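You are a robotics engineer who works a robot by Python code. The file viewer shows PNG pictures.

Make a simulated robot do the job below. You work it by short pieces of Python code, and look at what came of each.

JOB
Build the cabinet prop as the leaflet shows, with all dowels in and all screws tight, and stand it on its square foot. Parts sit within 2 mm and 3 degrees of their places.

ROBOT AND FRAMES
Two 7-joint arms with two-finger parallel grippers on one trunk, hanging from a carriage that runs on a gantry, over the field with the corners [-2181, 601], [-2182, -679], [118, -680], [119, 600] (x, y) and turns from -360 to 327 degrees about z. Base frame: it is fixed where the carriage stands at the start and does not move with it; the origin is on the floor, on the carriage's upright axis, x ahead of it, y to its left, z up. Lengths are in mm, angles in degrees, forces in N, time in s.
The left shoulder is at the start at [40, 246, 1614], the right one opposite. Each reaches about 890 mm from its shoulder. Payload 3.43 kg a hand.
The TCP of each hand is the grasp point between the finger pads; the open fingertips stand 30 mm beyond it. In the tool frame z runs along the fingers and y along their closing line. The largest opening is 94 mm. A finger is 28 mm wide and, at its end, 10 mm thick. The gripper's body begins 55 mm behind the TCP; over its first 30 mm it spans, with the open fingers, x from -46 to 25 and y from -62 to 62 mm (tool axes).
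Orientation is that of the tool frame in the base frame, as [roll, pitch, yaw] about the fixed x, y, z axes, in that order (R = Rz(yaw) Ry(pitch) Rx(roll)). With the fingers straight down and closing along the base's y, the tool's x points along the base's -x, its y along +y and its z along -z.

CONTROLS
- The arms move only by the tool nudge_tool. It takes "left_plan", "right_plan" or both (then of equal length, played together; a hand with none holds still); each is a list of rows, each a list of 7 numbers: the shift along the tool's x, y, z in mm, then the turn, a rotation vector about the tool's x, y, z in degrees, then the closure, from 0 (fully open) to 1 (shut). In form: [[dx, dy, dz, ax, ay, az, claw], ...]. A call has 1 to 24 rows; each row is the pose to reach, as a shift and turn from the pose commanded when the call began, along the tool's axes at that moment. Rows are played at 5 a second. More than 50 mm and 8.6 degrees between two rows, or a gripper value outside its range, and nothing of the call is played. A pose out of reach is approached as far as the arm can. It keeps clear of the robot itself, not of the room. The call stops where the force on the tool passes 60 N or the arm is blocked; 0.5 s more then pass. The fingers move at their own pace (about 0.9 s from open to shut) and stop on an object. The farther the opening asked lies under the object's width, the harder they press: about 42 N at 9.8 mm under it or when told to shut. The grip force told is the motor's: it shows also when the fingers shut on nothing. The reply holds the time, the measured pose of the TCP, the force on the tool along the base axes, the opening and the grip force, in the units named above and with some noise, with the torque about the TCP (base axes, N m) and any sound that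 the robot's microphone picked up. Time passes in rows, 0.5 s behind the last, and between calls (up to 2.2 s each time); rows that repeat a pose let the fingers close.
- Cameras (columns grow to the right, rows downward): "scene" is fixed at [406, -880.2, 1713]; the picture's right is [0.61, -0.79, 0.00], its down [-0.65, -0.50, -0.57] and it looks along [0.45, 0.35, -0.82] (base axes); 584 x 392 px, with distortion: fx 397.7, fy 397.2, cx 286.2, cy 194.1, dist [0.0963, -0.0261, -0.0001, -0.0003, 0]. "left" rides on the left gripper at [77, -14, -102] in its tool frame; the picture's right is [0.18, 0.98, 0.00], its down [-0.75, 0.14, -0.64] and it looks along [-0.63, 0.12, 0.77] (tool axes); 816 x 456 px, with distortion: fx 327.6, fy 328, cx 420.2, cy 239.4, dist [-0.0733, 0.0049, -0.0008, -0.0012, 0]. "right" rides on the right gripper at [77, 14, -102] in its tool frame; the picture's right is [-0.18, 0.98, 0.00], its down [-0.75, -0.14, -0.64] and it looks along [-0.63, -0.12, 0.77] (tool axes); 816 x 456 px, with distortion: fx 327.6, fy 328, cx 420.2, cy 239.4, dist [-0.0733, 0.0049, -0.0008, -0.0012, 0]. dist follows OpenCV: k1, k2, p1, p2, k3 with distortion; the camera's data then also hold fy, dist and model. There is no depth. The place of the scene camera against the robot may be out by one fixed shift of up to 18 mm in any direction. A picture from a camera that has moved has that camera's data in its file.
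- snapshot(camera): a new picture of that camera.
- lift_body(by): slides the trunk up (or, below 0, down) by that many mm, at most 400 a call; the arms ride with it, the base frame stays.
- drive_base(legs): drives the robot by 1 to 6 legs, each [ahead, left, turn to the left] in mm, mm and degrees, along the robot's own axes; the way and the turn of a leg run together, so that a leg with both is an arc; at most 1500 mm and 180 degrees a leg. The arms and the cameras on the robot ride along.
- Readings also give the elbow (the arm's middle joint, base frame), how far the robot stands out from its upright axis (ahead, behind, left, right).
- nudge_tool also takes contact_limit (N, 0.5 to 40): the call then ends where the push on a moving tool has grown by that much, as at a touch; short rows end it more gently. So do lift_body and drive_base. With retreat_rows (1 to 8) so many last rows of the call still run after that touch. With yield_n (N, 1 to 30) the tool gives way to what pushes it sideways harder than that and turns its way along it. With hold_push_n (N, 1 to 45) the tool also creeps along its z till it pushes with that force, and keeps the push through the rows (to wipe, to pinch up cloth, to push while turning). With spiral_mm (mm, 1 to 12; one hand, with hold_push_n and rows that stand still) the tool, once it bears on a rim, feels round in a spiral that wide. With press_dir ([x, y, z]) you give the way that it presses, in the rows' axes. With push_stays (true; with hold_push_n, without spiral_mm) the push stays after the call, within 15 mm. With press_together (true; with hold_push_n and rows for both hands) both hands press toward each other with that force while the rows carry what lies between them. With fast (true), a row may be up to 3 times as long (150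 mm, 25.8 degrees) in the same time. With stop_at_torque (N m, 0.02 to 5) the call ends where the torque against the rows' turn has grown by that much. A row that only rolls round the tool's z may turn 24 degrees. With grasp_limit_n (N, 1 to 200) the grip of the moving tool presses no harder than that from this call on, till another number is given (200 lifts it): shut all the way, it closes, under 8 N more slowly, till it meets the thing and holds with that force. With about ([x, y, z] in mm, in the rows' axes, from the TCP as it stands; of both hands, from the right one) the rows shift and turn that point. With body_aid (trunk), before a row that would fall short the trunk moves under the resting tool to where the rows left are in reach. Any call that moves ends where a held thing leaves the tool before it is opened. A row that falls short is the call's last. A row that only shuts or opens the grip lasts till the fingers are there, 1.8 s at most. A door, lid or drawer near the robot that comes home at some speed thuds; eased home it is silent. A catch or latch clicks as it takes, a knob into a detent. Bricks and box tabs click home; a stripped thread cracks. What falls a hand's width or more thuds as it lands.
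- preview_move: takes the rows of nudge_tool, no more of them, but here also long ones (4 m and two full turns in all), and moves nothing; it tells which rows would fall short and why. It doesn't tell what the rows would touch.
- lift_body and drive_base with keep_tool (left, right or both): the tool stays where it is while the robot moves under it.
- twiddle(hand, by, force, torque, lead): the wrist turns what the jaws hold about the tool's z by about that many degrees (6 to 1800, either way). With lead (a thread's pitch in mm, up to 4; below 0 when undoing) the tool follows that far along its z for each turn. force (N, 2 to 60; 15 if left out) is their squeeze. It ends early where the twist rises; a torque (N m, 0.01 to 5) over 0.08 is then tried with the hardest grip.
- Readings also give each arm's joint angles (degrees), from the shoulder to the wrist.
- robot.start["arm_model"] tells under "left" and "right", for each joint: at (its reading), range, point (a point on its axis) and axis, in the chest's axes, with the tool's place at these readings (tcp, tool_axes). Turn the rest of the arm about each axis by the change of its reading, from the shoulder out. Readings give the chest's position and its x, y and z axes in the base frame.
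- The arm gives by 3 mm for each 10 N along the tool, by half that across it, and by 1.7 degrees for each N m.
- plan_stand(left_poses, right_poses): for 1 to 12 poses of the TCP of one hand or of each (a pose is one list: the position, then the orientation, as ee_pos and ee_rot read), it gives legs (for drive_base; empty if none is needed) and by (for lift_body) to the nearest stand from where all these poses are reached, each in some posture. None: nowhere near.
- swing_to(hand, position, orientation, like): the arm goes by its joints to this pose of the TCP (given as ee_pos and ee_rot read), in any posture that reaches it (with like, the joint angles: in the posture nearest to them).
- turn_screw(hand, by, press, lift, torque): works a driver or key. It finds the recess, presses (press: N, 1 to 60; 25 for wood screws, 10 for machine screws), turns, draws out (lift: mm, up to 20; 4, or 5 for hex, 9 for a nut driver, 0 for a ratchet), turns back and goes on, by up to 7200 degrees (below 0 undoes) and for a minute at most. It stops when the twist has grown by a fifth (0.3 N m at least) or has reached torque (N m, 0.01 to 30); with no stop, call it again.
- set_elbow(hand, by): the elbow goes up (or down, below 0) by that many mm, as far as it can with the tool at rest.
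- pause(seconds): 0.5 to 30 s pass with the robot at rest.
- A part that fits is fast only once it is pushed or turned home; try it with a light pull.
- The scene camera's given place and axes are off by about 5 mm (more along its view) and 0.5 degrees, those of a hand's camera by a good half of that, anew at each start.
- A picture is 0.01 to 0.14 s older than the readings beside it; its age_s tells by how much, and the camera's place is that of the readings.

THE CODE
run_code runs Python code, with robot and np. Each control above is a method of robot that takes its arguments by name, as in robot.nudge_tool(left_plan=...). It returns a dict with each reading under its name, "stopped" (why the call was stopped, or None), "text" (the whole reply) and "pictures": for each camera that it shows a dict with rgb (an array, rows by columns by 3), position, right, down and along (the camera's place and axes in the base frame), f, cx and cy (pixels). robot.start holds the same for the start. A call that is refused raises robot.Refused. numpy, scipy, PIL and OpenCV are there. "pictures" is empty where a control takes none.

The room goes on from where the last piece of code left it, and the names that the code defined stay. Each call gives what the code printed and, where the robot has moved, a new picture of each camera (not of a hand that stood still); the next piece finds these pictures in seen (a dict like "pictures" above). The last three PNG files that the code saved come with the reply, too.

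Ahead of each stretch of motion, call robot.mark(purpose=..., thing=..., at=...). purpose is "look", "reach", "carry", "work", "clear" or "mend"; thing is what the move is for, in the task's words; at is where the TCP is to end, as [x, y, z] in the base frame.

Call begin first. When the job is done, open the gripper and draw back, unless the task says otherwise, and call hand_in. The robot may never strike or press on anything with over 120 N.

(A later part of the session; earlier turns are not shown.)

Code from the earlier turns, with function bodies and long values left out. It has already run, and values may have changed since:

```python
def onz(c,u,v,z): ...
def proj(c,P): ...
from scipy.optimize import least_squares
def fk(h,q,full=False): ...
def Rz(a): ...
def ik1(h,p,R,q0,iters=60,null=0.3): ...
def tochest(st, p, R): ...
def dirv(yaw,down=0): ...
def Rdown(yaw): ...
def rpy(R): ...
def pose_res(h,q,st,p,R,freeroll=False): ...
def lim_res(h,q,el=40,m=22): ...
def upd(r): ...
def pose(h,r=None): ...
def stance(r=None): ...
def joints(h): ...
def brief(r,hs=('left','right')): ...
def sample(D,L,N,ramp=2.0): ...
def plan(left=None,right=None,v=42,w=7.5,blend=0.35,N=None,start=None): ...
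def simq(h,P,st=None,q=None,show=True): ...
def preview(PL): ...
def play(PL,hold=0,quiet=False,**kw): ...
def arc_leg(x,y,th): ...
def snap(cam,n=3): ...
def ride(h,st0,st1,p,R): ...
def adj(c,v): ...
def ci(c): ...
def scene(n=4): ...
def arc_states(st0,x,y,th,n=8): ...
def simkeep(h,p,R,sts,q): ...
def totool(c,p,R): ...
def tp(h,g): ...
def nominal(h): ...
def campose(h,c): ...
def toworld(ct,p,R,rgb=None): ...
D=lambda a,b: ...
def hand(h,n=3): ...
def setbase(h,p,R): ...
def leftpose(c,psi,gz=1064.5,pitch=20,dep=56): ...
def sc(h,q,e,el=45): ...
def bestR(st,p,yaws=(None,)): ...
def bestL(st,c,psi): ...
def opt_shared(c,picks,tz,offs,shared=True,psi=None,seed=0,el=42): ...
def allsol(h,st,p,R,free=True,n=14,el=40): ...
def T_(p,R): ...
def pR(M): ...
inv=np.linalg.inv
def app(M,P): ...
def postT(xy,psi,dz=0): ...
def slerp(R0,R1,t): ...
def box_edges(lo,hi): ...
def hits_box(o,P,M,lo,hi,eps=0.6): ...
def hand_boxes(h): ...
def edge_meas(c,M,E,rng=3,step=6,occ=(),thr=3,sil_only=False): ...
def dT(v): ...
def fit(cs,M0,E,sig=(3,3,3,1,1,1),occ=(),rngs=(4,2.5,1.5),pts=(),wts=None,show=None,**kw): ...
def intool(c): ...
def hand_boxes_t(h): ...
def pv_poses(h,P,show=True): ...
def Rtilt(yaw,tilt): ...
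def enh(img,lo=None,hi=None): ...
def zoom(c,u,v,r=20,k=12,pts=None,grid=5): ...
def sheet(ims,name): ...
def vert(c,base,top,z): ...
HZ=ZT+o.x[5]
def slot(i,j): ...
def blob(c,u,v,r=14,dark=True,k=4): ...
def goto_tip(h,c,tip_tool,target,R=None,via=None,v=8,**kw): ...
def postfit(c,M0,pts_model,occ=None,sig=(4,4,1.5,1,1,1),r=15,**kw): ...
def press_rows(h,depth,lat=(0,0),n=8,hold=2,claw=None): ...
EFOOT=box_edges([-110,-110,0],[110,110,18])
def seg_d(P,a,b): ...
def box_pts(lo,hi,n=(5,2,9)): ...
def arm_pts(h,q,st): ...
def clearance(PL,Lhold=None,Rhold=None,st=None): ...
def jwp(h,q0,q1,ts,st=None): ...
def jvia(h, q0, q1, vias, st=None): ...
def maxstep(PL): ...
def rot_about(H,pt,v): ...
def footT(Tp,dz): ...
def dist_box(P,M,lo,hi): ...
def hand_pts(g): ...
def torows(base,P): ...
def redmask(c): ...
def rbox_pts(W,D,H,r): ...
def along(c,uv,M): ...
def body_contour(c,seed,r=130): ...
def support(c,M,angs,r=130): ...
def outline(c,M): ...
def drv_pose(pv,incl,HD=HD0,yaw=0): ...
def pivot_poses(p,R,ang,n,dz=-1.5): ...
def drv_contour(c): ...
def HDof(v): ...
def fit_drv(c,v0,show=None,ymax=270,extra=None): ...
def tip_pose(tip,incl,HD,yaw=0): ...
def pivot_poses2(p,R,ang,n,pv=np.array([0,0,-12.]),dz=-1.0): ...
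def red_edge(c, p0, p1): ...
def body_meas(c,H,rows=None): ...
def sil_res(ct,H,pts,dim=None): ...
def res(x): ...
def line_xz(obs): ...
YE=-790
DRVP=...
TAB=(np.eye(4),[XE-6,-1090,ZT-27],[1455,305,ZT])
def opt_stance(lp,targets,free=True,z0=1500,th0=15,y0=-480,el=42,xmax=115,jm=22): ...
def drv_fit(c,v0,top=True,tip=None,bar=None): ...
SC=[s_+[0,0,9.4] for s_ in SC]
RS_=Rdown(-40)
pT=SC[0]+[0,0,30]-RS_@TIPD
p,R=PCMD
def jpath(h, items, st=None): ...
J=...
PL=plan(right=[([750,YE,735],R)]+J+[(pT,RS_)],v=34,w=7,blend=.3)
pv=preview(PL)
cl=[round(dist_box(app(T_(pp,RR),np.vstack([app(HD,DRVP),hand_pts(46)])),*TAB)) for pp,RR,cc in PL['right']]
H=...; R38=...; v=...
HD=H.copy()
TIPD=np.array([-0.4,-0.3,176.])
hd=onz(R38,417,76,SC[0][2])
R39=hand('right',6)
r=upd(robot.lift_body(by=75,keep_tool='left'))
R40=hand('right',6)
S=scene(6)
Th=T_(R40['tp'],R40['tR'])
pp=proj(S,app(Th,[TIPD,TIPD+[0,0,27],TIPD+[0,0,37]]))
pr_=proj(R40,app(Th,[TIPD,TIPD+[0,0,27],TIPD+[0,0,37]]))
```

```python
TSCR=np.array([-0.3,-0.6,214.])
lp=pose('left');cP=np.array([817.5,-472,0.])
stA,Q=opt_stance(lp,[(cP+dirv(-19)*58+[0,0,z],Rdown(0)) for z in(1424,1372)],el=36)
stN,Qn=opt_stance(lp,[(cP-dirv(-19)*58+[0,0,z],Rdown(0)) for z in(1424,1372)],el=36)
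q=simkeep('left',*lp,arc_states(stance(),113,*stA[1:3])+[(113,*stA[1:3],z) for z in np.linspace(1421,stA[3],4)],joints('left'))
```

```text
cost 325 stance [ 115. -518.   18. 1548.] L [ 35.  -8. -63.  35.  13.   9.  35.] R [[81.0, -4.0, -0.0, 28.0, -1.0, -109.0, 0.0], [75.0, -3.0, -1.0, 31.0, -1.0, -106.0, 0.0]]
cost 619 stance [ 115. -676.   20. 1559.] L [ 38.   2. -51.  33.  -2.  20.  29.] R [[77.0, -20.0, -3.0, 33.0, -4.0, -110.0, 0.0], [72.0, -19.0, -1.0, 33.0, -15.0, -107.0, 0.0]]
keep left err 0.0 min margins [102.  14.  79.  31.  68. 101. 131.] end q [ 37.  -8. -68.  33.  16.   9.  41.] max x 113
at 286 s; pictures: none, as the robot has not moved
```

```python
r=upd(robot.drive_base(legs=[arc_leg(114,-518,18)],keep_tool='left'));brief(r)
r=upd(robot.lift_body(by=127,keep_tool='left'));brief(r)
S=scene(6);TF=fit([S],footT(T_([817,-472,1180.7],Rz(-19)),0),EFOOT,occ=hand_boxes('right'),sig=(8,8,.3,1,1,2),rngs=(6,3,1.5));print(TF[:3,3],rpy(TF[:3,:3]))
HFAR=app(TF,[58,0,18])[0];RA=Rdown(-50);pT=HFAR+[0,0,14]-RA@TSCR;print(pT)
print(ik1('right',*tochest(stance(),pT,RA),[80,-4,0,30,0,-109,60],null=0))
J=jpath('right',[([850,-870,1260],15,20,-90,64),([855,-740,1390],8,2,-105,62),([865,-600,1432],2,0,-110,64)])
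PL=plan(right=J+[(pT,RA)],v=30,w=5);simq('right',PL['right']);pv=preview(PL);maxstep(PL)
print([round(dist_box(app(T_(pp,RR),np.vstack([app(HD,DRVP),[TSCR]])),TF,[-110,-110,0],[110,110,18])) for pp,RR,cc in PL['right']])
```

```text
t 289.8 stopped: None | stance [ 114.1 -516.9   18.1 1419.4]
  left [764.5, -453.4, 1069.3] [-178.6, 78.0, 161.6] F [-1.5, 0.4, -4.6] T [-0.02, -0.2, 0.0] gap 22.4 grip 42.3 q [26.9, -3.6, -42.3, 69.1, -1.1, -14.0, 16.0]
  right [855.7, -936.4, 1066.6] [-179.4, 0.1, 54.4] F [-1.0, 0.2, -3.0] T [0.02, 0.03, -0.01] gap 46.3 grip 40.1 q [65.3, 27.5, 17.0, 16.7, 45.9, -83.7, 66.3]
  >> stops so far: 1, the hardest at 80 N
t 292.6 stopped: None | stance [ 113.3 -517.9   18.1 1546. ]
  left [764.7, -453.5, 1069.6] [-178.0, 78.5, 162.0] F [2.2, -1.3, -8.4] T [-0.13, -0.51, -0.02] gap 22.4 grip 41.7 q [31.2, -11.5, -42.8, 35.7, 1.8, 11.6, 14.5]
  right [856.3, -936.3, 1193.9] [-179.4, 0.1, 54.4] F [0.1, -0.1, -3.9] T [-0.03, 0.05, 0.05] gap 46.3 grip 40.1 q [65.2, 27.5, 16.9, 16.9, 46.3, -83.8, 66.0]
  >> stops so far: 1, the hardest at 80 N
fit d [ 0.51  0.35  0.08 -0.16  0.16 -0.88] sd [0.23 0.35 0.29 0.12 0.19 0.15] [(80, 0.06)]
[ 817.59 -471.83 1180.78] [ -0.16   0.16 -19.88]
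[ 872.47 -490.91 1426.62]
(array([  81.62,   -3.11,   -2.12,   27.52,    4.99, -109.21,   66.77]), np.float64(6.864185201316532e-05))
[ 86.  33.  15. -10.  20. -90.  64.] [-0.17  0.27 -0.95]
[  99.   22.    8.  -12.    2. -105.   62.] [-0.32  0.21 -0.92]
[  95.    6.    2.    1.    0. -110.   64.] [-0.24 -0.01 -0.97]
right rows 24 err 5.1 min margins [ 76.  17. 130.   1.  37.   1. 107.] end q [ 94.  -6.  -3.   3.  26. -98.  48.]
preview: every row is in reach
{'right': (np.float64(29.1), np.float64(4.8), 24)}
[294, 286, 272, 258, 245, 232, 218, 204, 191, 178, 168, 151, 133, 115, 97, 79, 60, 43, 26, 21, 19, 16, 14, 14]
at 293 s; pictures: scene, right
```

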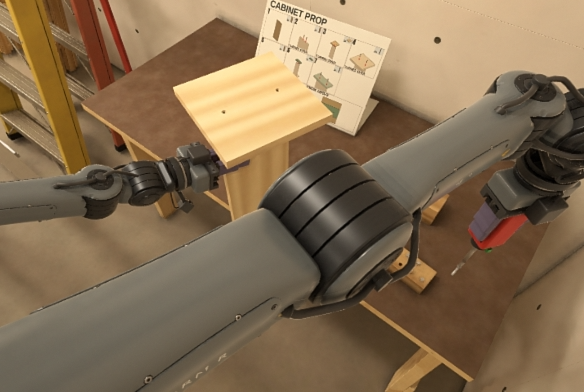

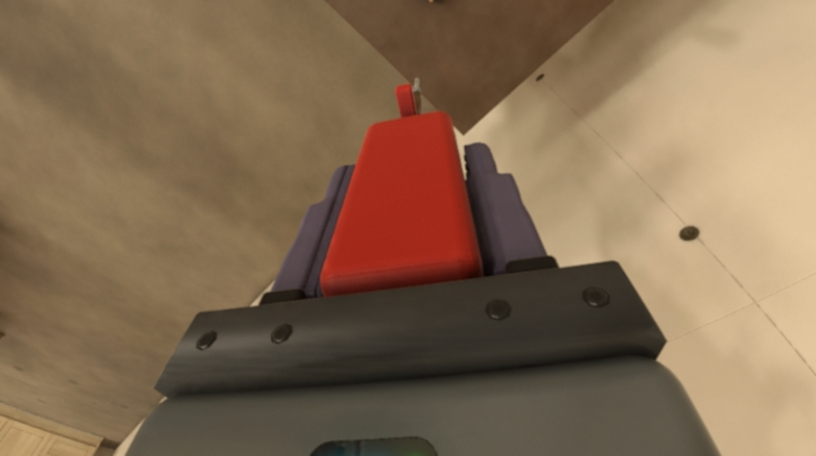

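```python
def jpath(h,items,st=None,show=True):
    st=st or stance();Q=Rz(st[2]);o=np.array([st[0],st[1],st[3]]);out=[];q=joints(h).copy()
    for p,j3,j5,j6,j7 in items:
        q=q.copy();q[[2,4,5,6]]=j3,j5,j6,j7
        def f(x):
            qq=q.copy();qq[[0,1,3]]=x;return np.r_[Q@fk(h,qq)[0]+o-np.array(p),0.01*(x-q[[0,1,3]])]
        x0=q[[0,1,3]].copy()
        if x0[2]<55: x0[0]-=(55-x0[2])/2;x0[2]=55
        q[[0,1,3]]=least_squares(f,x0,bounds=([-66,-23,12],[170,147,144])).x;pp,R=fk(h,q);out.append((Q@pp+o,Q@R))
        if show: print(q.round(),(Q@R)[:,2].round(2),round(np.linalg.norm(Q@pp+o-p),1))
    return out
J=jpath('right',[([858,-880,1235],15,25,-88,66),([880,-760,1345],8,3,-102,64),([885,-620,1430],2,0,-109,64)])
PL=plan(right=J+[(pT,RA)],v=30,w=5);simq('right',PL['right']);pv=preview(PL);maxstep(PL)
cl=[round(dist_box(app(T_(pp,RR),np.vstack([app(HD,DRVP),[TSCR]])),TF,[-110,-110,0],[110,110,18])) for pp,RR,cc in PL['right']];print(cl)
```

```text
[ 31.  20.  15.  77.  25. -88.  66.] [ 0.41 -0.19 -0.9 ] 0.0
[  43.   17.    8.   80.    3. -102.   64.] [ 0.4  -0.09 -0.91] 0.0
[  58.    7.    2.   73.    0. -109.   64.] [ 0.38  0.03 -0.93] 0.0
right rows 26 err 0.0 min margins [ 86.  19. 130.  17.  24.   2. 109.] end q [  84.   -4.   -7.   22.   21. -107.   53.]
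preview: every row is in reach
{'right': (np.float64(29.2), np.float64(4.9), 26)}
[295, 290, 284, 278, 273, 268, 262, 255, 244, 229, 210, 191, 173, 157, 143, 134, 124, 106, 93, 82, 64, 41, 20, 16, 14, 14]
at 293 s; pictures: scene
```

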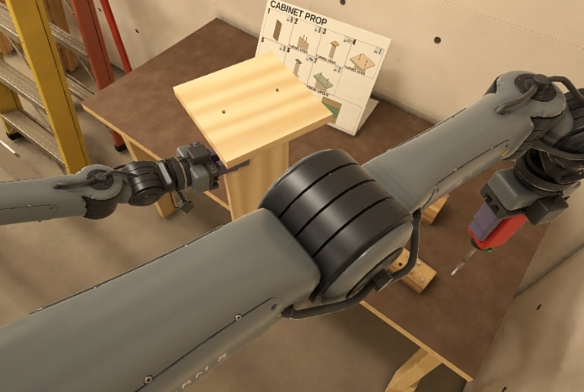

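```python
def fkw(h,q,st=None):
    st=st or stance();p,R=fk(h,np.array(q,float));Q=Rz(st[2]);return Q@p+[st[0],st[1],st[3]],Q@R
QV=[[59,25,13,36,25,-94,66],[71,18,7,36,6,-104,66],[81,6,2,33,2,-110,66]]
J=[fkw('right',q) for q in QV];print([(j[0].round().tolist(),j[1][:,2].round(2).tolist()) for j in J])
PL=plan(right=J+[(pT,RA)],v=28,w=5);simq('right',PL['right']);pv=preview(PL);maxstep(PL)
cl=[round(dist_box(app(T_(pp,RR),np.vstack([app(HD,DRVP),[TSCR]])),TF,[-110,-110,0],[110,110,18])) for pp,RR,cc in PL['right']];print(cl)
if 'every row' in pv['text'] and min(cl)>10:
    r=play(PL,hold=1);R41=hand('right',8)
    sheet([zoom(R41,412,75,25,11,grid=10,pts=proj(R41,[HFAR,app(T_(R41['tp'],R41['tR']),TSCR)[0]]))],'a.png')
```

```text
[([896.0, -889.0, 1246.0], [0.08, -0.0, -1.0]), ([926.0, -754.0, 1363.0], [0.07, 0.04, -1.0]), ([908.0, -595.0, 1453.0], [0.06, 0.04, -1.0])]
right rows 24 err 0.0 min margins [ 74.  17. 130.   1.  34.  17. 107.] end q [ 94.  -6.  -3.   3.  26. -98.  48.]
preview: every row is in reach
{'right': (np.float64(27.5), np.float64(4.9), 24)}
[294, 287, 279, 268, 257, 242, 223, 203, 185, 170, 158, 148, 130, 108, 87, 67, 51, 44, 39, 34, 27, 21, 16, 14]
t 298.5 stopped: None | stance [ 113.2 -518.1   18.1 1546. ]
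  right [873.5, -492.1, 1426.7] [180.0, 0.0, 129.8] F [0.3, -0.6, -3.4] T [-0.01, 0.01, -0.01] gap 46.3 grip 40.5 q [88.2, -5.1, -6.3, 14.6, 26.2, -104.1, 47.9]
  >> right joints allow a turn about the tool's z of: [120.0, -40.0]
  >> stops so far: 1, the hardest at 80 N
at 299 s; pictures: scene, right, a.png
```

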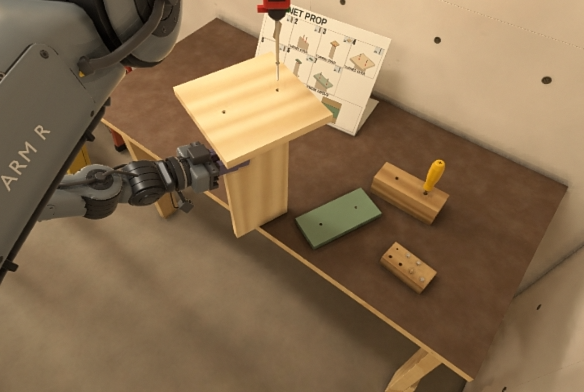

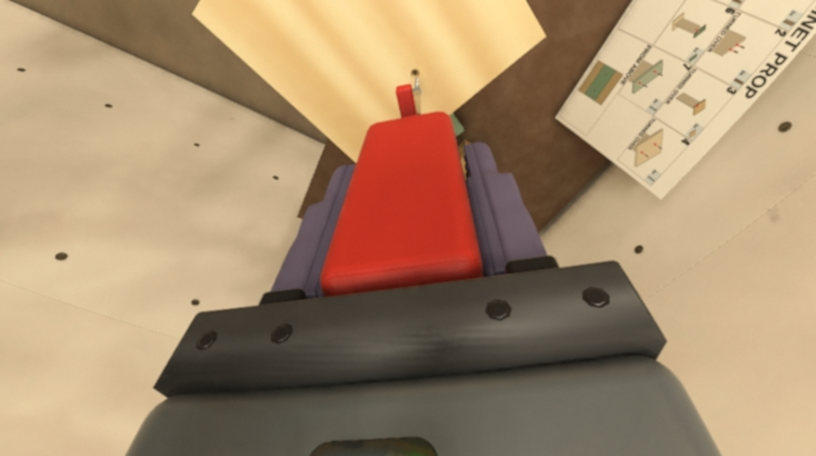

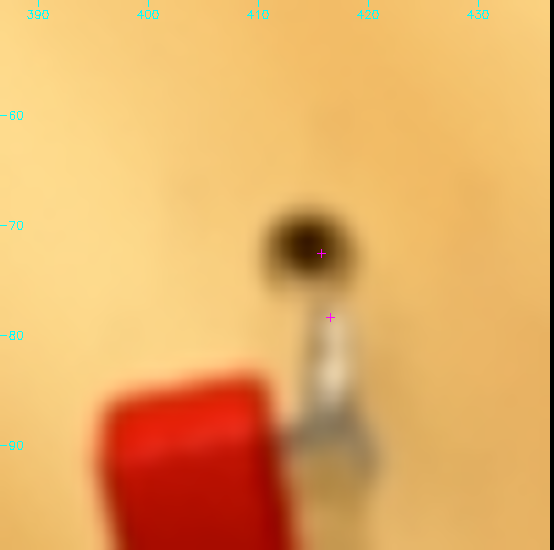

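```python
r=upd(robot.drive_base(legs=[arc_leg(116.5,-518,19.6)],keep_tool='both'));brief(r)
R42=hand('right',8);S=scene(8)
TF=fit([R42],TF,EFOOT,occ=hand_boxes('right')+[(T_(R42['tp'],R42['tR'])@HD,[-34,-24,-125],[24,24,0])],sig=(4,4,.7,.5,.5,1),rngs=(5,3,1.5));print(TF[:3,3],rpy(TF[:3,:3]))
HFAR=app(TF,[58,0,18])[0];Th=T_(R42['tp'],R42['tR']);print(HFAR,app(inv(Th),HFAR))
pp=proj(S,[HFAR,app(Th,TSCR)[0],app(Th,TIPD)[0]])
sheet([zoom(R42,412,75,16,16,grid=5,pts=proj(R42,[HFAR,app(Th,TSCR)[0]])),zoom(S,278,72,24,11,pts=pp)],'a.png')
```

```text
t 299.8 stopped: None | stance [ 115.5 -517.1   19.1 1545.6]
  left [764.4, -454.9, 1069.3] [-178.0, 78.4, 162.3] F [0.4, -0.4, -7.7] T [-0.09, -0.35, 0.02] gap 22.4 grip 41.8 q [31.4, -12.7, -43.4, 34.7, 1.4, 11.5, 14.1]
  right [873.6, -490.2, 1426.1] [-179.7, -0.2, 129.9] F [0.8, -0.1, -3.6] T [0.02, 0.02, -0.01] gap 46.3 grip 40.0 q [85.9, -3.5, -10.7, 18.9, 35.1, -108.2, 40.1]
  >> stops so far: 1, the hardest at 80 N
fit d [-1.49 -0.13  0.95 -0.33 -0.03  0.34] sd [0.26 0.21 0.37 0.42 0.28 0.09] [(49, 0.02)]
[ 816.15 -471.45 1181.73] [ -0.49   0.13 -19.53]
[ 870.9  -490.71 1199.6 ] [[  1.76  -0.81 227.37]]
at 300 s; pictures: scene, a.png
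```

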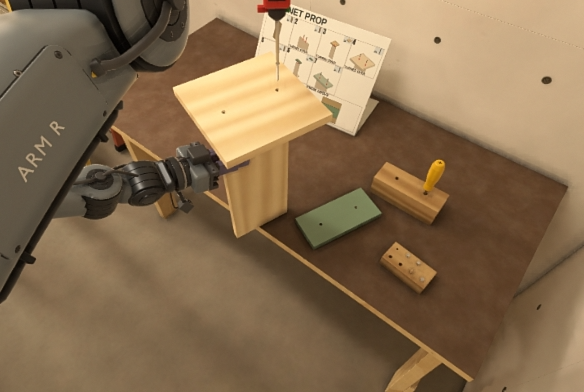

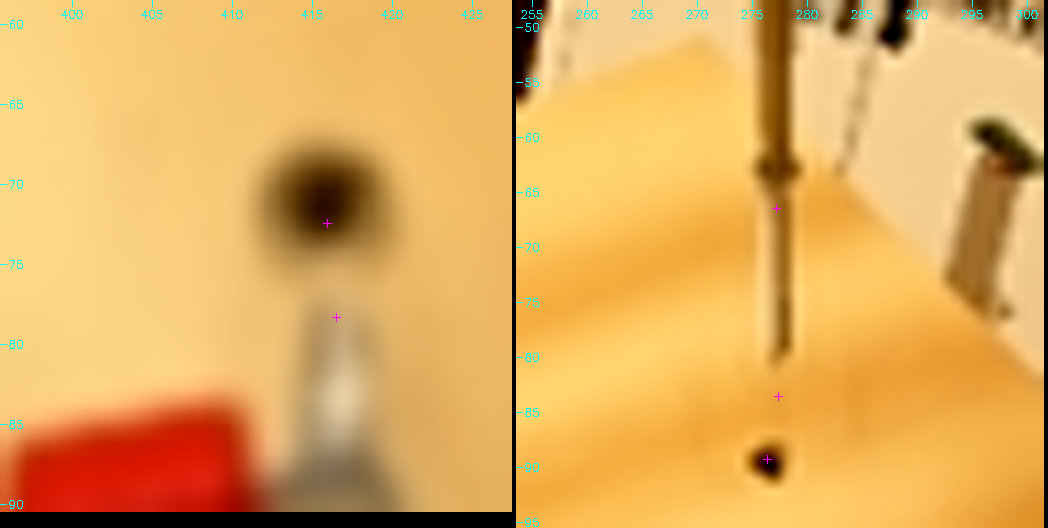

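```python
TIPD=np.array([0.9,-0.3,171.]);TSCR=np.array([1.0,-0.6,209.])
r=goto_tip('right',R42,TSCR,HFAR+[0,0,3],R=RA,v=6,hold=1)
R43=hand('right',6);S=scene(6);Th=T_(R43['tp'],R43['tR'])
sheet([zoom(R43,414,78,14,16,grid=5,pts=proj(R43,[HFAR,app(Th,TSCR)[0]])),zoom(S,277,82,14,16,pts=proj(S,[HFAR,app(Th,TSCR)[0]]))],'a.png');print(app(inv(Th),HFAR))
```

```text
t 301.3 stopped: None | stance [ 115.5 -517.1   19.1 1545.6]
  right [871.3, -491.5, 1411.0] [179.9, -0.1, 129.9] F [-0.6, -0.3, -3.5] T [0.0, -0.01, -0.02] gap 46.3 grip 40.7 q [82.9, -3.3, -12.3, 22.2, 39.5, -109.0, 36.5]
  >> right joints allow a turn about the tool's z of: [140.0, -30.0]
  >> stops so far: 1, the hardest at 80 N
[[  1.25   0.01 211.99]]
at 301 s; pictures: scene, right, a.png
```

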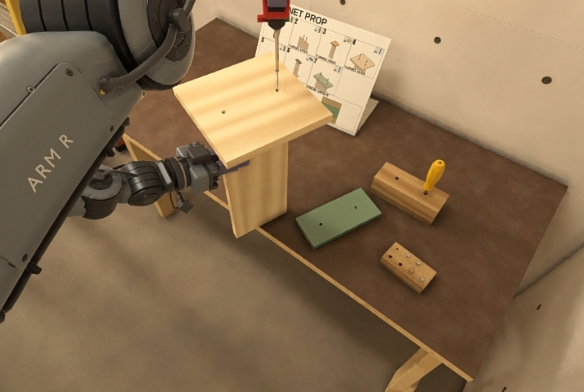

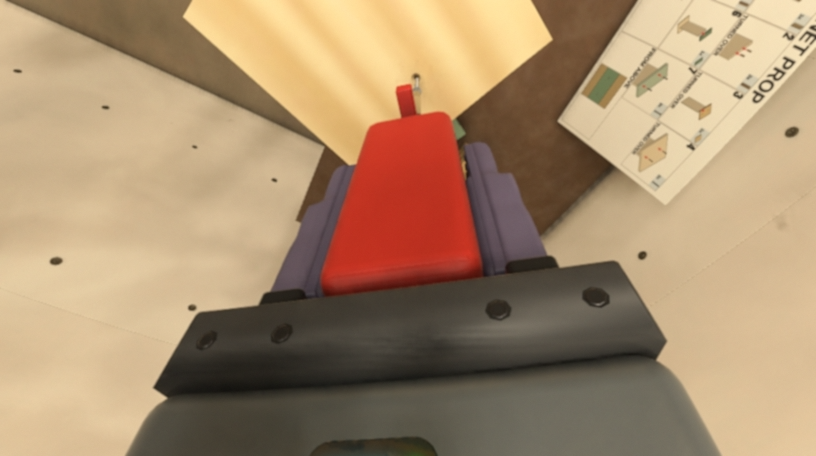

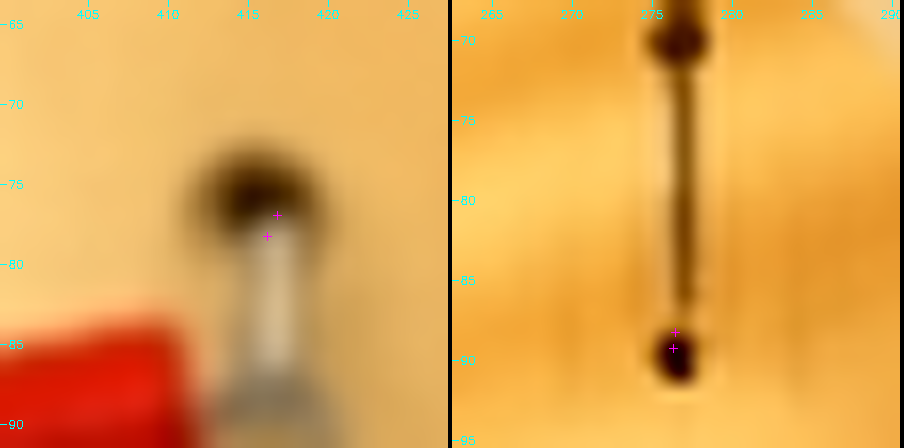

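```python
robot.mark(purpose='work',thing='screw',at=[871,-491,1368])
r=upd(robot.turn_screw(hand='right',by=7200,press=25,lift=12));brief(r)
R44=hand('right',6);S=scene(6)
sheet([zoom(R44,414,85,20,12,grid=5),zoom(S,277,80,20,12)],'a.png')
```

```text
t 334.8 stopped: the driver has come to a stand: the screw is home, or wants a harder push | stance [ 115.4 -517.2   19.1 1545.6]
  left [763.6, -453.6, 1070.8] [-178.7, 78.3, 161.6] F [1.1, -0.3, -7.9] T [0.05, -0.12, -0.08] gap 22.4 grip 41.2 q [31.3, -12.6, -43.5, 35.2, 1.4, 11.3, 13.9]
  right [869.2, -492.8, 1367.4] [179.7, 0.5, 131.5] F [0.9, 0.5, -4.1] T [0.1, 0.01, 0.0] gap 46.3 grip 39.8 q [77.4, -3.4, -13.3, 25.9, 44.1, -107.2, 31.5]
  >> stops so far: 1, the hardest at 80 N
  >> turned: 0.0
  >> stopped: the driver has come to a stand: the screw is home, or wants a harder push
at 335 s; pictures: scene, right, a.png
```

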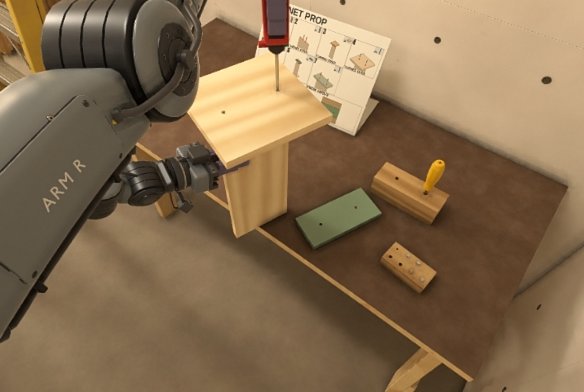

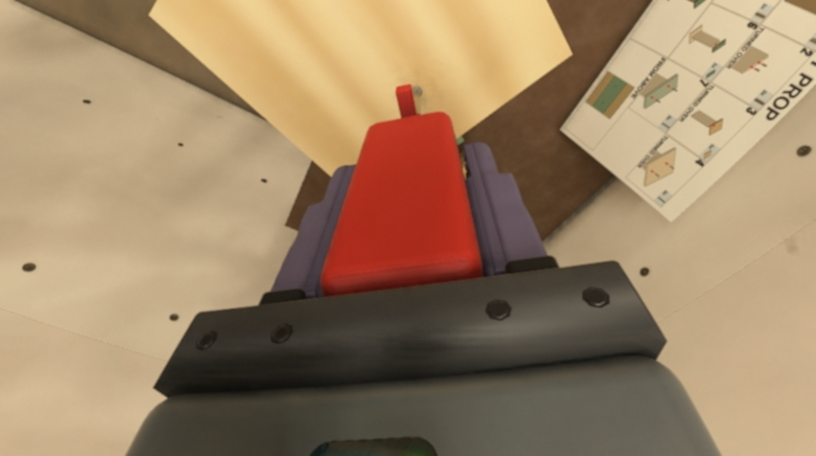

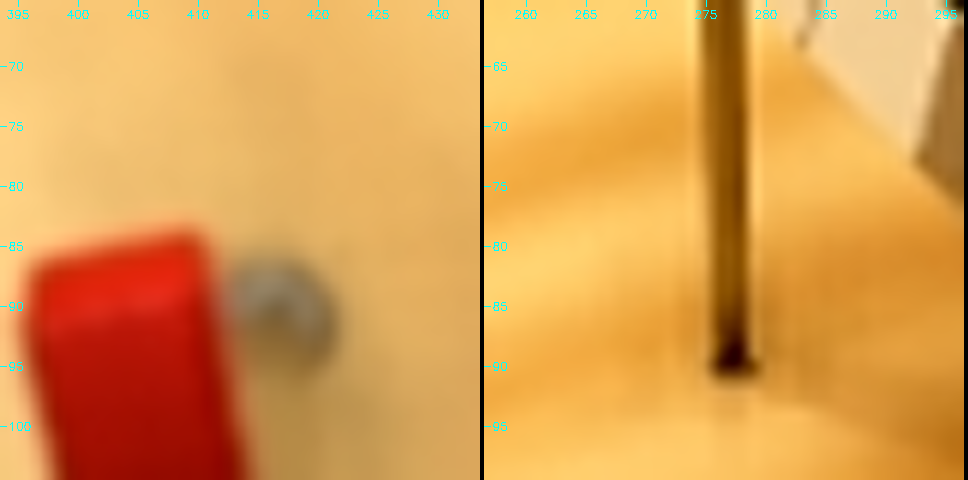

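```python
def foot_in_tool(c,M0):
    Th=T_(c['tp'],c['tR']);return fit([intool(c)],inv(Th)@M0,EFOOT,occ=hand_boxes_t('right')+[(HD,[-34,-24,-125],[24,24,0])],sig=(4,4,3,.15,.15,1),rngs=(5,3,1.5))
A1=foot_in_tool(R44,TF);print(app(A1,[58,0,18]))
r=upd(robot.turn_screw(hand='right',by=720,press=33,lift=4));brief(r)
R45=hand('right',6);S=scene(6);A2=foot_in_tool(R45,TF);print(app(A2,[58,0,18]))
sheet([zoom(R45,414,85,20,12,grid=5),zoom(S,277,80,20,12)],'a.png')
```

```text
fit d [ 0.6  -1.18 -0.28  0.03  0.09 -0.21] sd [0.17 0.13 0.22 0.15 0.13 0.06] [(59, 0.03)]
[[  0.61  -0.08 168.23]]
t 358.2 stopped: the twist has grown | stance [ 115.5 -517.2   19.1 1545.5]
  left [763.6, -453.6, 1070.8] [-178.1, 78.3, 162.3] F [0.4, -1.1, -8.1] T [0.12, -0.3, -0.11] gap 22.4 grip 42.5 q [31.2, -12.7, -43.4, 35.2, 1.6, 11.4, 13.9]
  right [868.9, -489.9, 1367.7] [-179.9, 1.2, 133.8] F [0.2, 0.7, -3.0] T [0.12, -0.05, 0.0] gap 46.3 grip 39.8 q [77.2, -3.6, -14.2, 26.2, 43.6, -107.2, 30.1]
  >> heard: click
  >> stops so far: 1, the hardest at 80 N
  >> turned: 0.0
  >> stopped: the twist has grown
fit d [ 1.31 -1.3   0.39  0.03  0.05 -0.01] sd [0.27 0.17 0.35 0.15 0.14 0.12] [(59, 0.04)]
[[  0.49  -0.08 167.97]]
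at 358 s; pictures: scene, right, a.png
```

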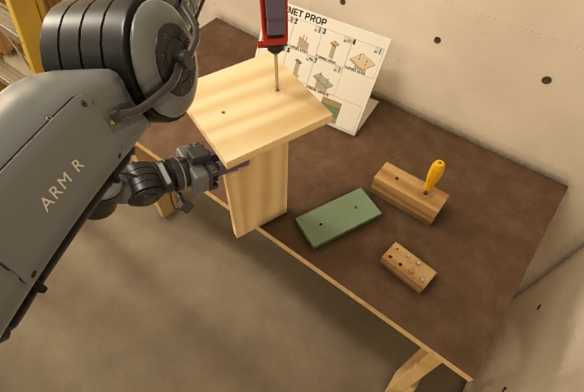

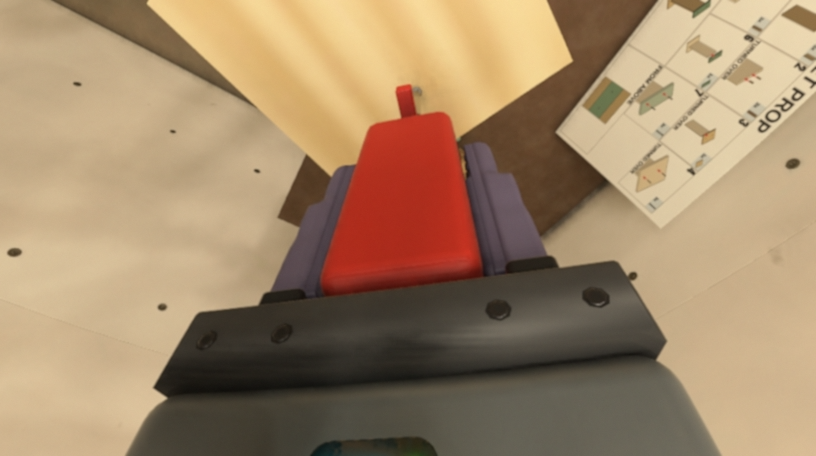

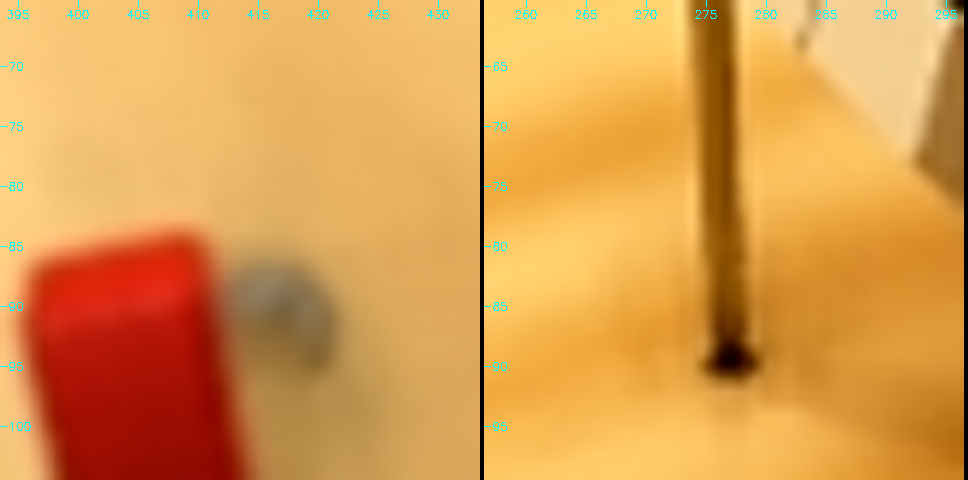

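```python
stB=(114,-672,38,1283);RS_=Rdown(-48)
hB=SC[1]+[0,0,30]-RS_@TIPD;qB,e=ik1('right',*tochest(stB,hB,RS_),[50,28,20,45,0,-100,50],null=0);print(qB.round(),e)
pB,RB=fkw('right',qB);print(pB)
p,R=pose('right')
J=[fkw('right',q) for q in ([76,4,-5,34,24,-109,42],[66,17,6,40,8,-106,48])];print([(j[0].round().tolist(),j[1][:,2].round(2).tolist()) for j in J])
PL=plan(right=[(p+[0,0,32],R)]+J+[(pB,RB)],v=36,w=6);simq('right',PL['right']);pv=preview(PL)
cl=[round(dist_box(app(T_(pp,RR),app(HD,DRVP)),TF,[-110,-110,0],[110,110,18])) for pp,RR,cc in PL['right']];print(cl)
```

```text
[  50.   31.   24.   50.   -1. -107.   48.] 7.688161311554205e-06
[ 852.63 -952.75 1268.6 ]
[([900.0, -563.0, 1399.0], [0.03, 0.04, -1.0]), ([916.0, -732.0, 1329.0], [0.02, 0.02, -1.0])]
right rows 17 err 0.1 min margins [ 78.  17. 132.   1.  17.  14. 145.] end q [ 81.  32.  15.   3.  64. -79. -11.]
preview: every row is in reach
[1, 22, 23, 19, 17, 29, 53, 83, 107, 130, 157, 186, 217, 249, 281, 306, 315]
at 358 s; pictures: scene
```

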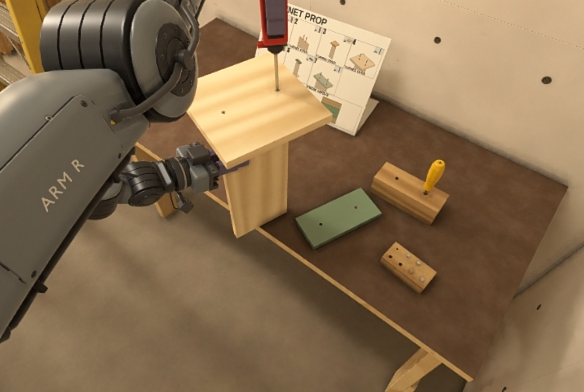

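```python
stB=(114,-672,38,1298);qB,e=ik1('right',*tochest(stB,hB,RS_),[50,28,20,45,0,-100,50],null=0);pB,RB=fkw('right',qB)
robot.mark(purpose='reach',thing='screw',at=list(hB-[0,0,30]))
PL=plan(right=[(p+[0,0,34],R)]+J+[(pB,RB)],v=34,w=6);PL['right']=[(p+[0,0,4],R,1.0)]+PL['right'];r=play(PL)
if not r['stopped']:
    S=scene(6);sheet([zoom(S,277,88,14,16)],'a.png')
    r=upd(robot.lift_body(by=stB[3]-stance()[3],keep_tool='left'));brief(r)
```

```text
t 362.5 stopped: None | stance [ 115.4 -517.    19.2 1545.6]
  right [851.9, -952.9, 1254.5] [179.8, 0.0, 113.0] F [-0.1, 0.4, -3.9] T [0.0, -0.01, 0.0] gap 46.3 grip 40.4 q [55.3, 32.5, 9.1, 38.9, 46.2, -103.7, 8.8]
  >> right joints allow a turn about the tool's z of: [180.0, 0.0]
  >> stops so far: 1, the hardest at 80 N
t 366.6 stopped: None | stance [ 116.2 -516.6   19.2 1300.2]
  left [761.6, -453.9, 1071.9] [-177.6, 77.1, 163.0] F [-2.5, 1.2, -3.9] T [0.24, 0.49, 0.0] gap 22.4 grip 41.8 q [30.3, -4.5, -39.9, 84.2, -5.9, -32.5, 18.8]
  right [853.0, -953.2, 1007.1] [179.8, 0.0, 113.0] F [0.0, 0.6, -3.9] T [0.01, -0.01, -0.03] gap 46.3 grip 41.0 q [55.9, 32.4, 9.0, 38.0, 46.9, -103.2, 8.1]
  >> stops so far: 1, the hardest at 80 N
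at 367 s; pictures: scene, right, a.png
```

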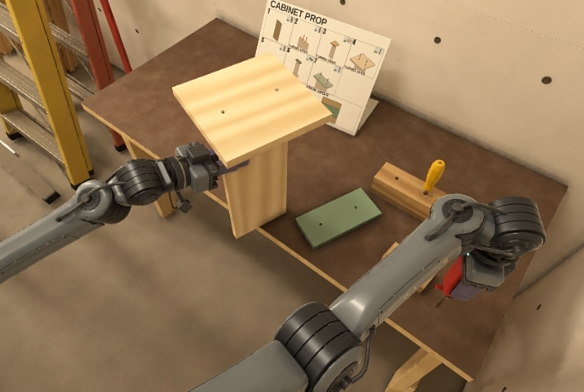

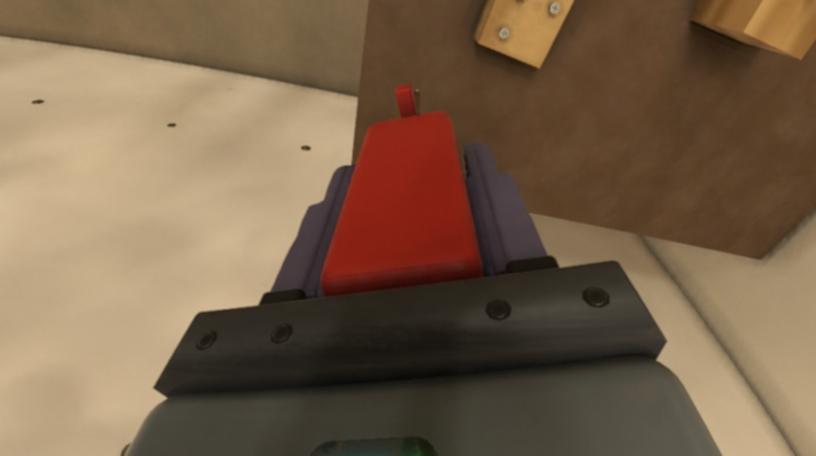

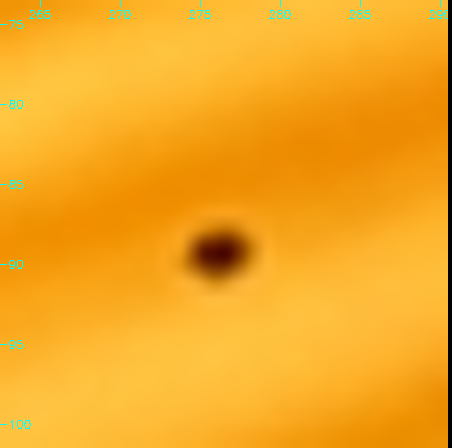

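```python
r=upd(robot.drive_base(legs=[arc_leg(*stB[:3])],keep_tool='left'));brief(r)
R46=hand('right',8);Th=T_(R46['tp'],R46['tR']);print(app(inv(Th),SC[1]))
sheet([zoom(R46,412,75,45,7,grid=10,pts=proj(R46,SC+[slot(0,0),slot(0,1),slot(1,0)]))],'a.png')
```

```text
t 370.4 stopped: None | stance [ 116.2 -671.5   38.1 1300.1]
  left [763.9, -454.0, 1073.0] [-177.1, 77.7, 163.3] F [-4.3, 1.5, -1.5] T [0.25, 0.19, 0.1] gap 22.4 grip 42.1 q [43.1, -10.7, -36.5, 61.8, -27.2, -16.6, 22.4]
  right [951.8, -848.4, 1008.0] [179.9, 0.1, 131.7] F [-0.2, 0.1, -3.8] T [-0.01, 0.02, -0.03] gap 46.3 grip 40.2 q [55.7, 32.4, 9.0, 38.2, 47.1, -103.3, 8.0]
  >> stops so far: 1, the hardest at 80 N
[[  3.75   2.08 202.46]]
at 370 s; pictures: scene, right, a.png
```

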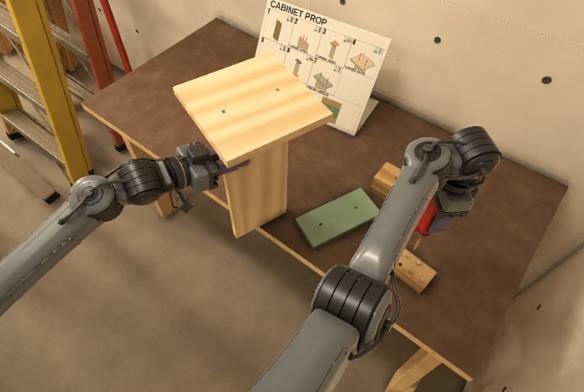

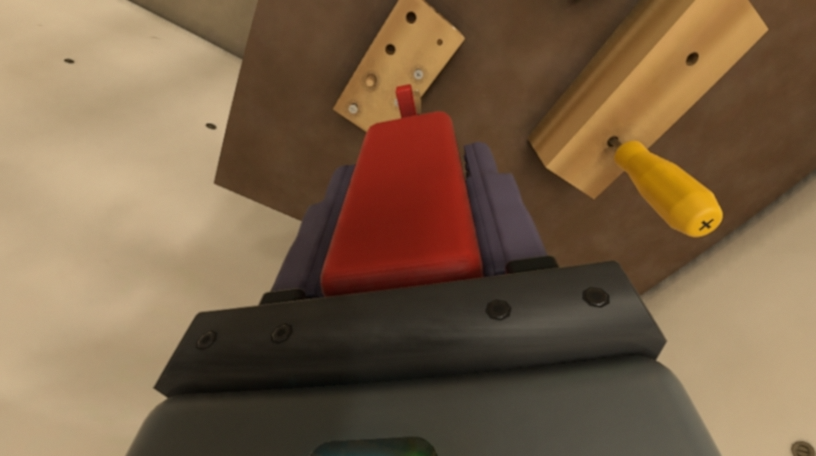

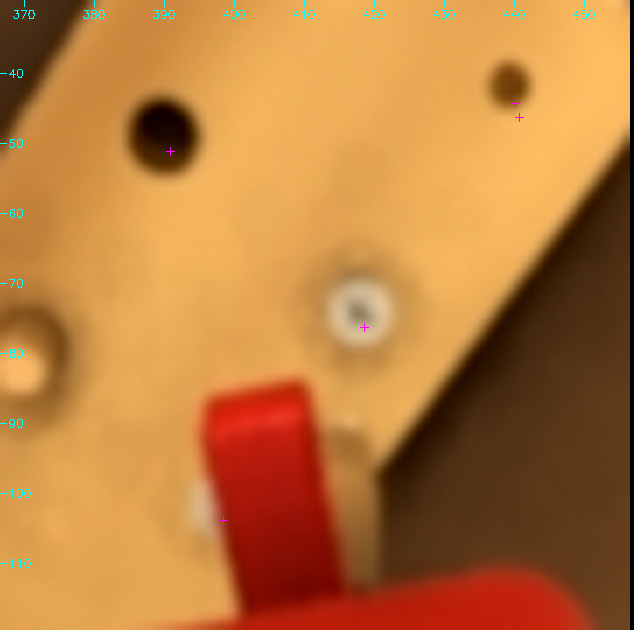

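```python
hd=onz(R46,418,74.3,SC[1][2]);print(hd,SC[1])
r=goto_tip('right',R46,TIPD,hd+[0,0,4.5],R=Rdown(-50),via=np.array([0,0,8.]),hold=1)
R47=hand('right',6);Th=T_(R47['tp'],R47['tR'])
e1=blob(R47,*(proj(R47,[slot(0,1)])[0]+[-1,-2]),9)[0];e0=blob(R46,390,49,9)[0];dd=onz(R47,*e1,HZ)-onz(R46,*e0,HZ);print(dd,app(inv(Th),hd+dd))
```

```text
[ 950.41 -843.67  805.1 ] [ 951.65 -844.82  805.1 ]
t 371.9 stopped: None | stance [ 116.2 -671.8   38.1 1300.1]
  right [951.2, -845.3, 980.9] [179.9, 0.0, 130.2] F [-0.7, 0.3, -2.9] T [-0.01, 0.0, -0.04] gap 46.3 grip 40.9 q [55.6, 30.6, 12.3, 35.1, 46.2, -98.4, 9.8]
  >> right joints allow a turn about the tool's z of: [180.0, -30.0]
  >> stops so far: 1, the hardest at 80 N
[ 0.23 -0.2   0.  ] [[  1.58  -0.15 176.61]]
at 372 s; pictures: scene, right
```

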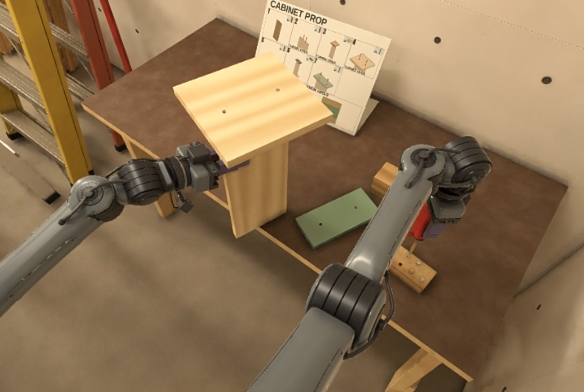

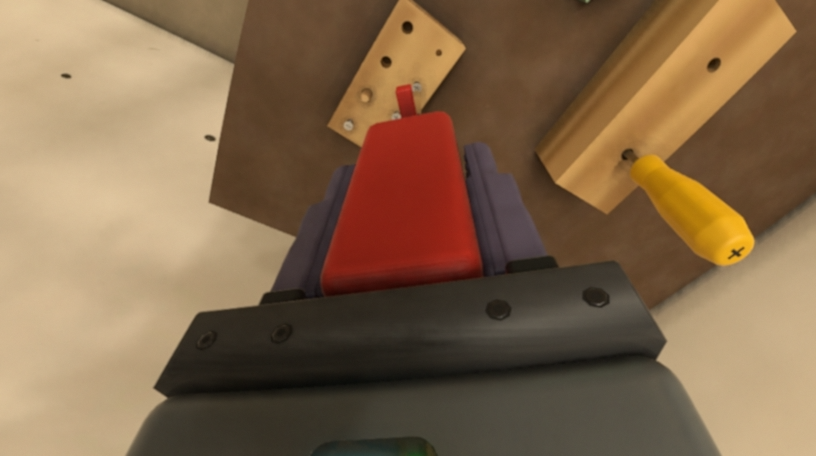

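```python
robot.mark(purpose='work',thing='screw',at=list(hd+[0,0,171+20]))
r=upd(robot.turn_screw(hand='right',by=360,press=6,lift=20));brief(r)
R48=hand('right',6);S=scene()
sheet([zoom(R48,412,85,25,10,grid=10),zoom(S,410,250,18,14)],'a.png')
```

```text
t 412.3 stopped: None | stance [ 116.3 -671.8   38.1 1300.1]
  left [763.5, -453.5, 1073.5] [-177.8, 77.8, 162.6] F [-0.1, 0.1, -5.8] T [0.06, -0.17, 0.05] gap 22.4 grip 42.3 q [43.1, -10.7, -36.5, 61.9, -27.0, -16.7, 22.3]
  right [951.1, -845.5, 991.6] [-179.8, -0.2, 64.4] F [0.3, -0.6, -2.6] T [0.0, -0.01, 0.0] gap 46.3 grip 40.4 q [68.0, 30.3, 13.1, 18.2, 62.6, -88.6, 58.3]
  >> stops so far: 1, the hardest at 80 N
  >> turned: 0.0
at 412 s; pictures: scene, right, a.png
```

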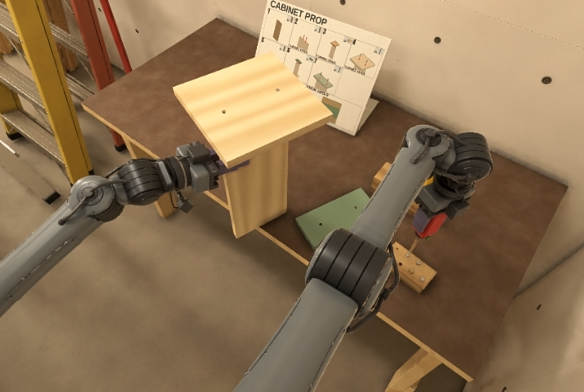

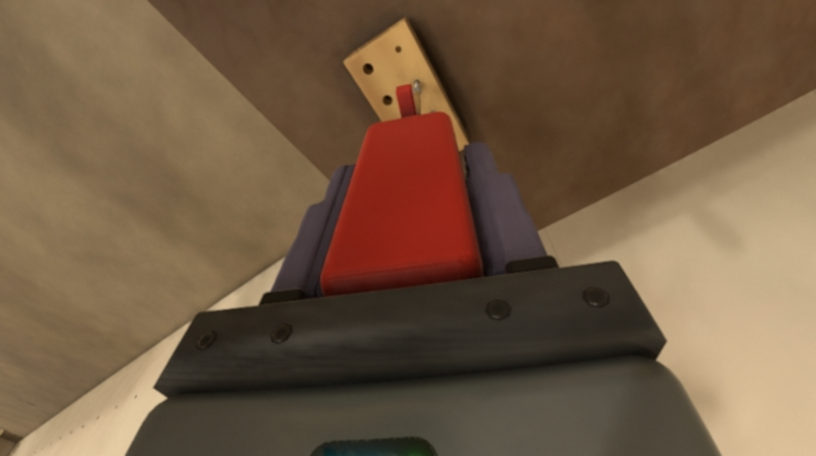

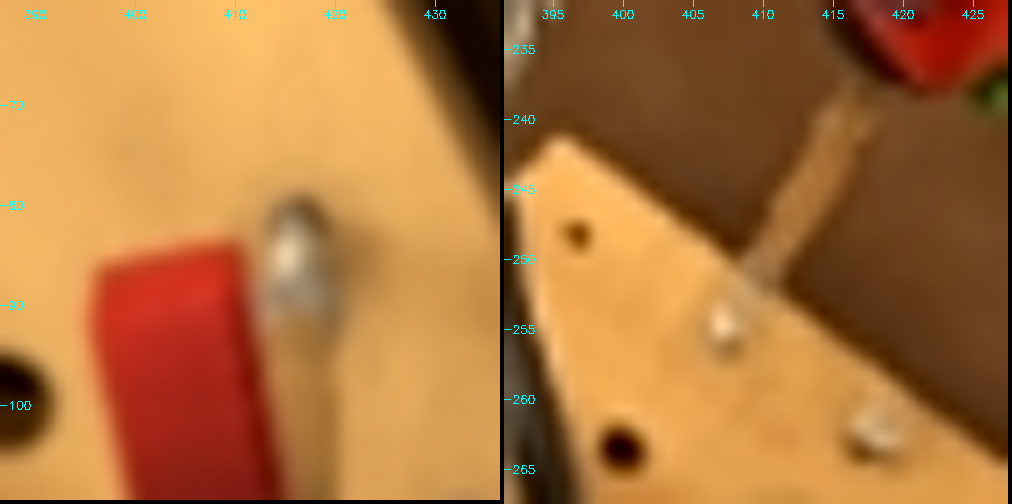

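```python
robot.mark(purpose='carry',thing='screw',at=[762,-452,1412])
r=upd(robot.lift_body(by=110,keep_tool='left'));brief(r)
S=scene(6);TF=fit([S],TF,EFOOT,occ=hand_boxes('right'),sig=(8,8,.5,1,1,2),rngs=(6,3,1.5));print(TF[:3,3],rpy(TF[:3,:3]))
HN=app(TF,[-58,0,18])[0];lp=pose('left');print(HN)
def opt2(lp,tg,j5,th0=15,y0=-560,z0=1560,el=34,jm=18):
    def res(v):
        st=(116,v[0],v[1],v[2]);Q=v[3:].reshape(-1,7);e=[[np.clip(-676-v[0],0,None)*3,np.clip(v[2]-1620,0,None)*3]]
        if lp is not None: e+=[3*pose_res('left',Q[0],st,*lp),lim_res('left',Q[0],el,jm),[0.3*(Q[0,2]+44)]]
        for i,p in enumerate(tg): e+=[3*pose_res('right',Q[1+i],st,np.array(p,float),Rdown(0),True),lim_res('right',Q[1+i],el,jm),[0.3*(Q[1+i,4]-j5),0.001*Q[1+i,6]]]
        return np.concatenate(e)
    o=least_squares(res,np.r_[y0,th0,z0,[35,-5,-45,40,0,15,20],[75,-10,-10,35,j5,-108,0]*len(tg)],max_nfev=80);Q=o.x[3:].reshape(-1,7)
    print('j5',j5,'cost',round(o.cost),'stance',np.round([116,*o.x[:3]]),'L',Q[0].round(),'R',Q[1:].round().tolist());return (116,*o.x[:3]),Q
for j5 in(-40,0,45): opt2(lp,[HN+[0,0,z] for z in(218,168)],j5)
```

```text
t 414.6 stopped: None | stance [ 113.6 -672.3   38.1 1407. ]
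  left [763.6, -453.5, 1073.6] [-178.1, 78.6, 162.4] F [0.5, -0.2, -4.9] T [-0.08, -0.51, 0.01] gap 22.4 grip 42.1 q [41.6, -12.7, -39.6, 44.7, -22.0, -0.6, 14.8]
  right [951.4, -844.6, 1103.4] [-179.8, -0.2, 64.3] F [-0.1, 0.3, -3.3] T [0.02, 0.0, 0.02] gap 46.3 grip 40.0 q [68.1, 30.4, 12.5, 18.4, 63.4, -89.3, 57.7]
  >> stops so far: 1, the hardest at 80 N
fit d [ 1.08 -0.85  0.13  0.18  0.41 -0.02] sd [0.27 0.48 0.44 0.12 0.18 0.14] [(82, 0.07)]
[ 816.88 -472.61 1181.87] [ -0.31   0.54 -19.55]
[ 762.42 -453.17 1200.41]
j5 -40 cost 356 stance [ 116. -660.   19. 1574.] L [ 36.   0. -46.  32.  -3.  21.  24.] R [[77.0, -19.0, 6.0, 30.0, -32.0, -110.0, 48.0], [72.0, -18.0, 3.0, 31.0, -32.0, -105.0, 78.0]]
j5 0 cost 344 stance [ 116. -676.   19. 1566.] L [ 36.   1. -46.  33.  -5.  20.  24.] R [[75.0, -20.0, -4.0, 33.0, -2.0, -110.0, 26.0], [71.0, -19.0, -6.0, 34.0, -4.0, -106.0, 35.0]]
j5 45 cost 396 stance [ 116. -671.   21. 1561.] L [ 37.  -0. -47.  32.  -5.  20.  24.] R [[76.0, -18.0, -16.0, 33.0, 31.0, -112.0, 1.0], [71.0, -18.0, -16.0, 34.0, 32.0, -108.0, 22.0]]
at 415 s; pictures: scene, right
```

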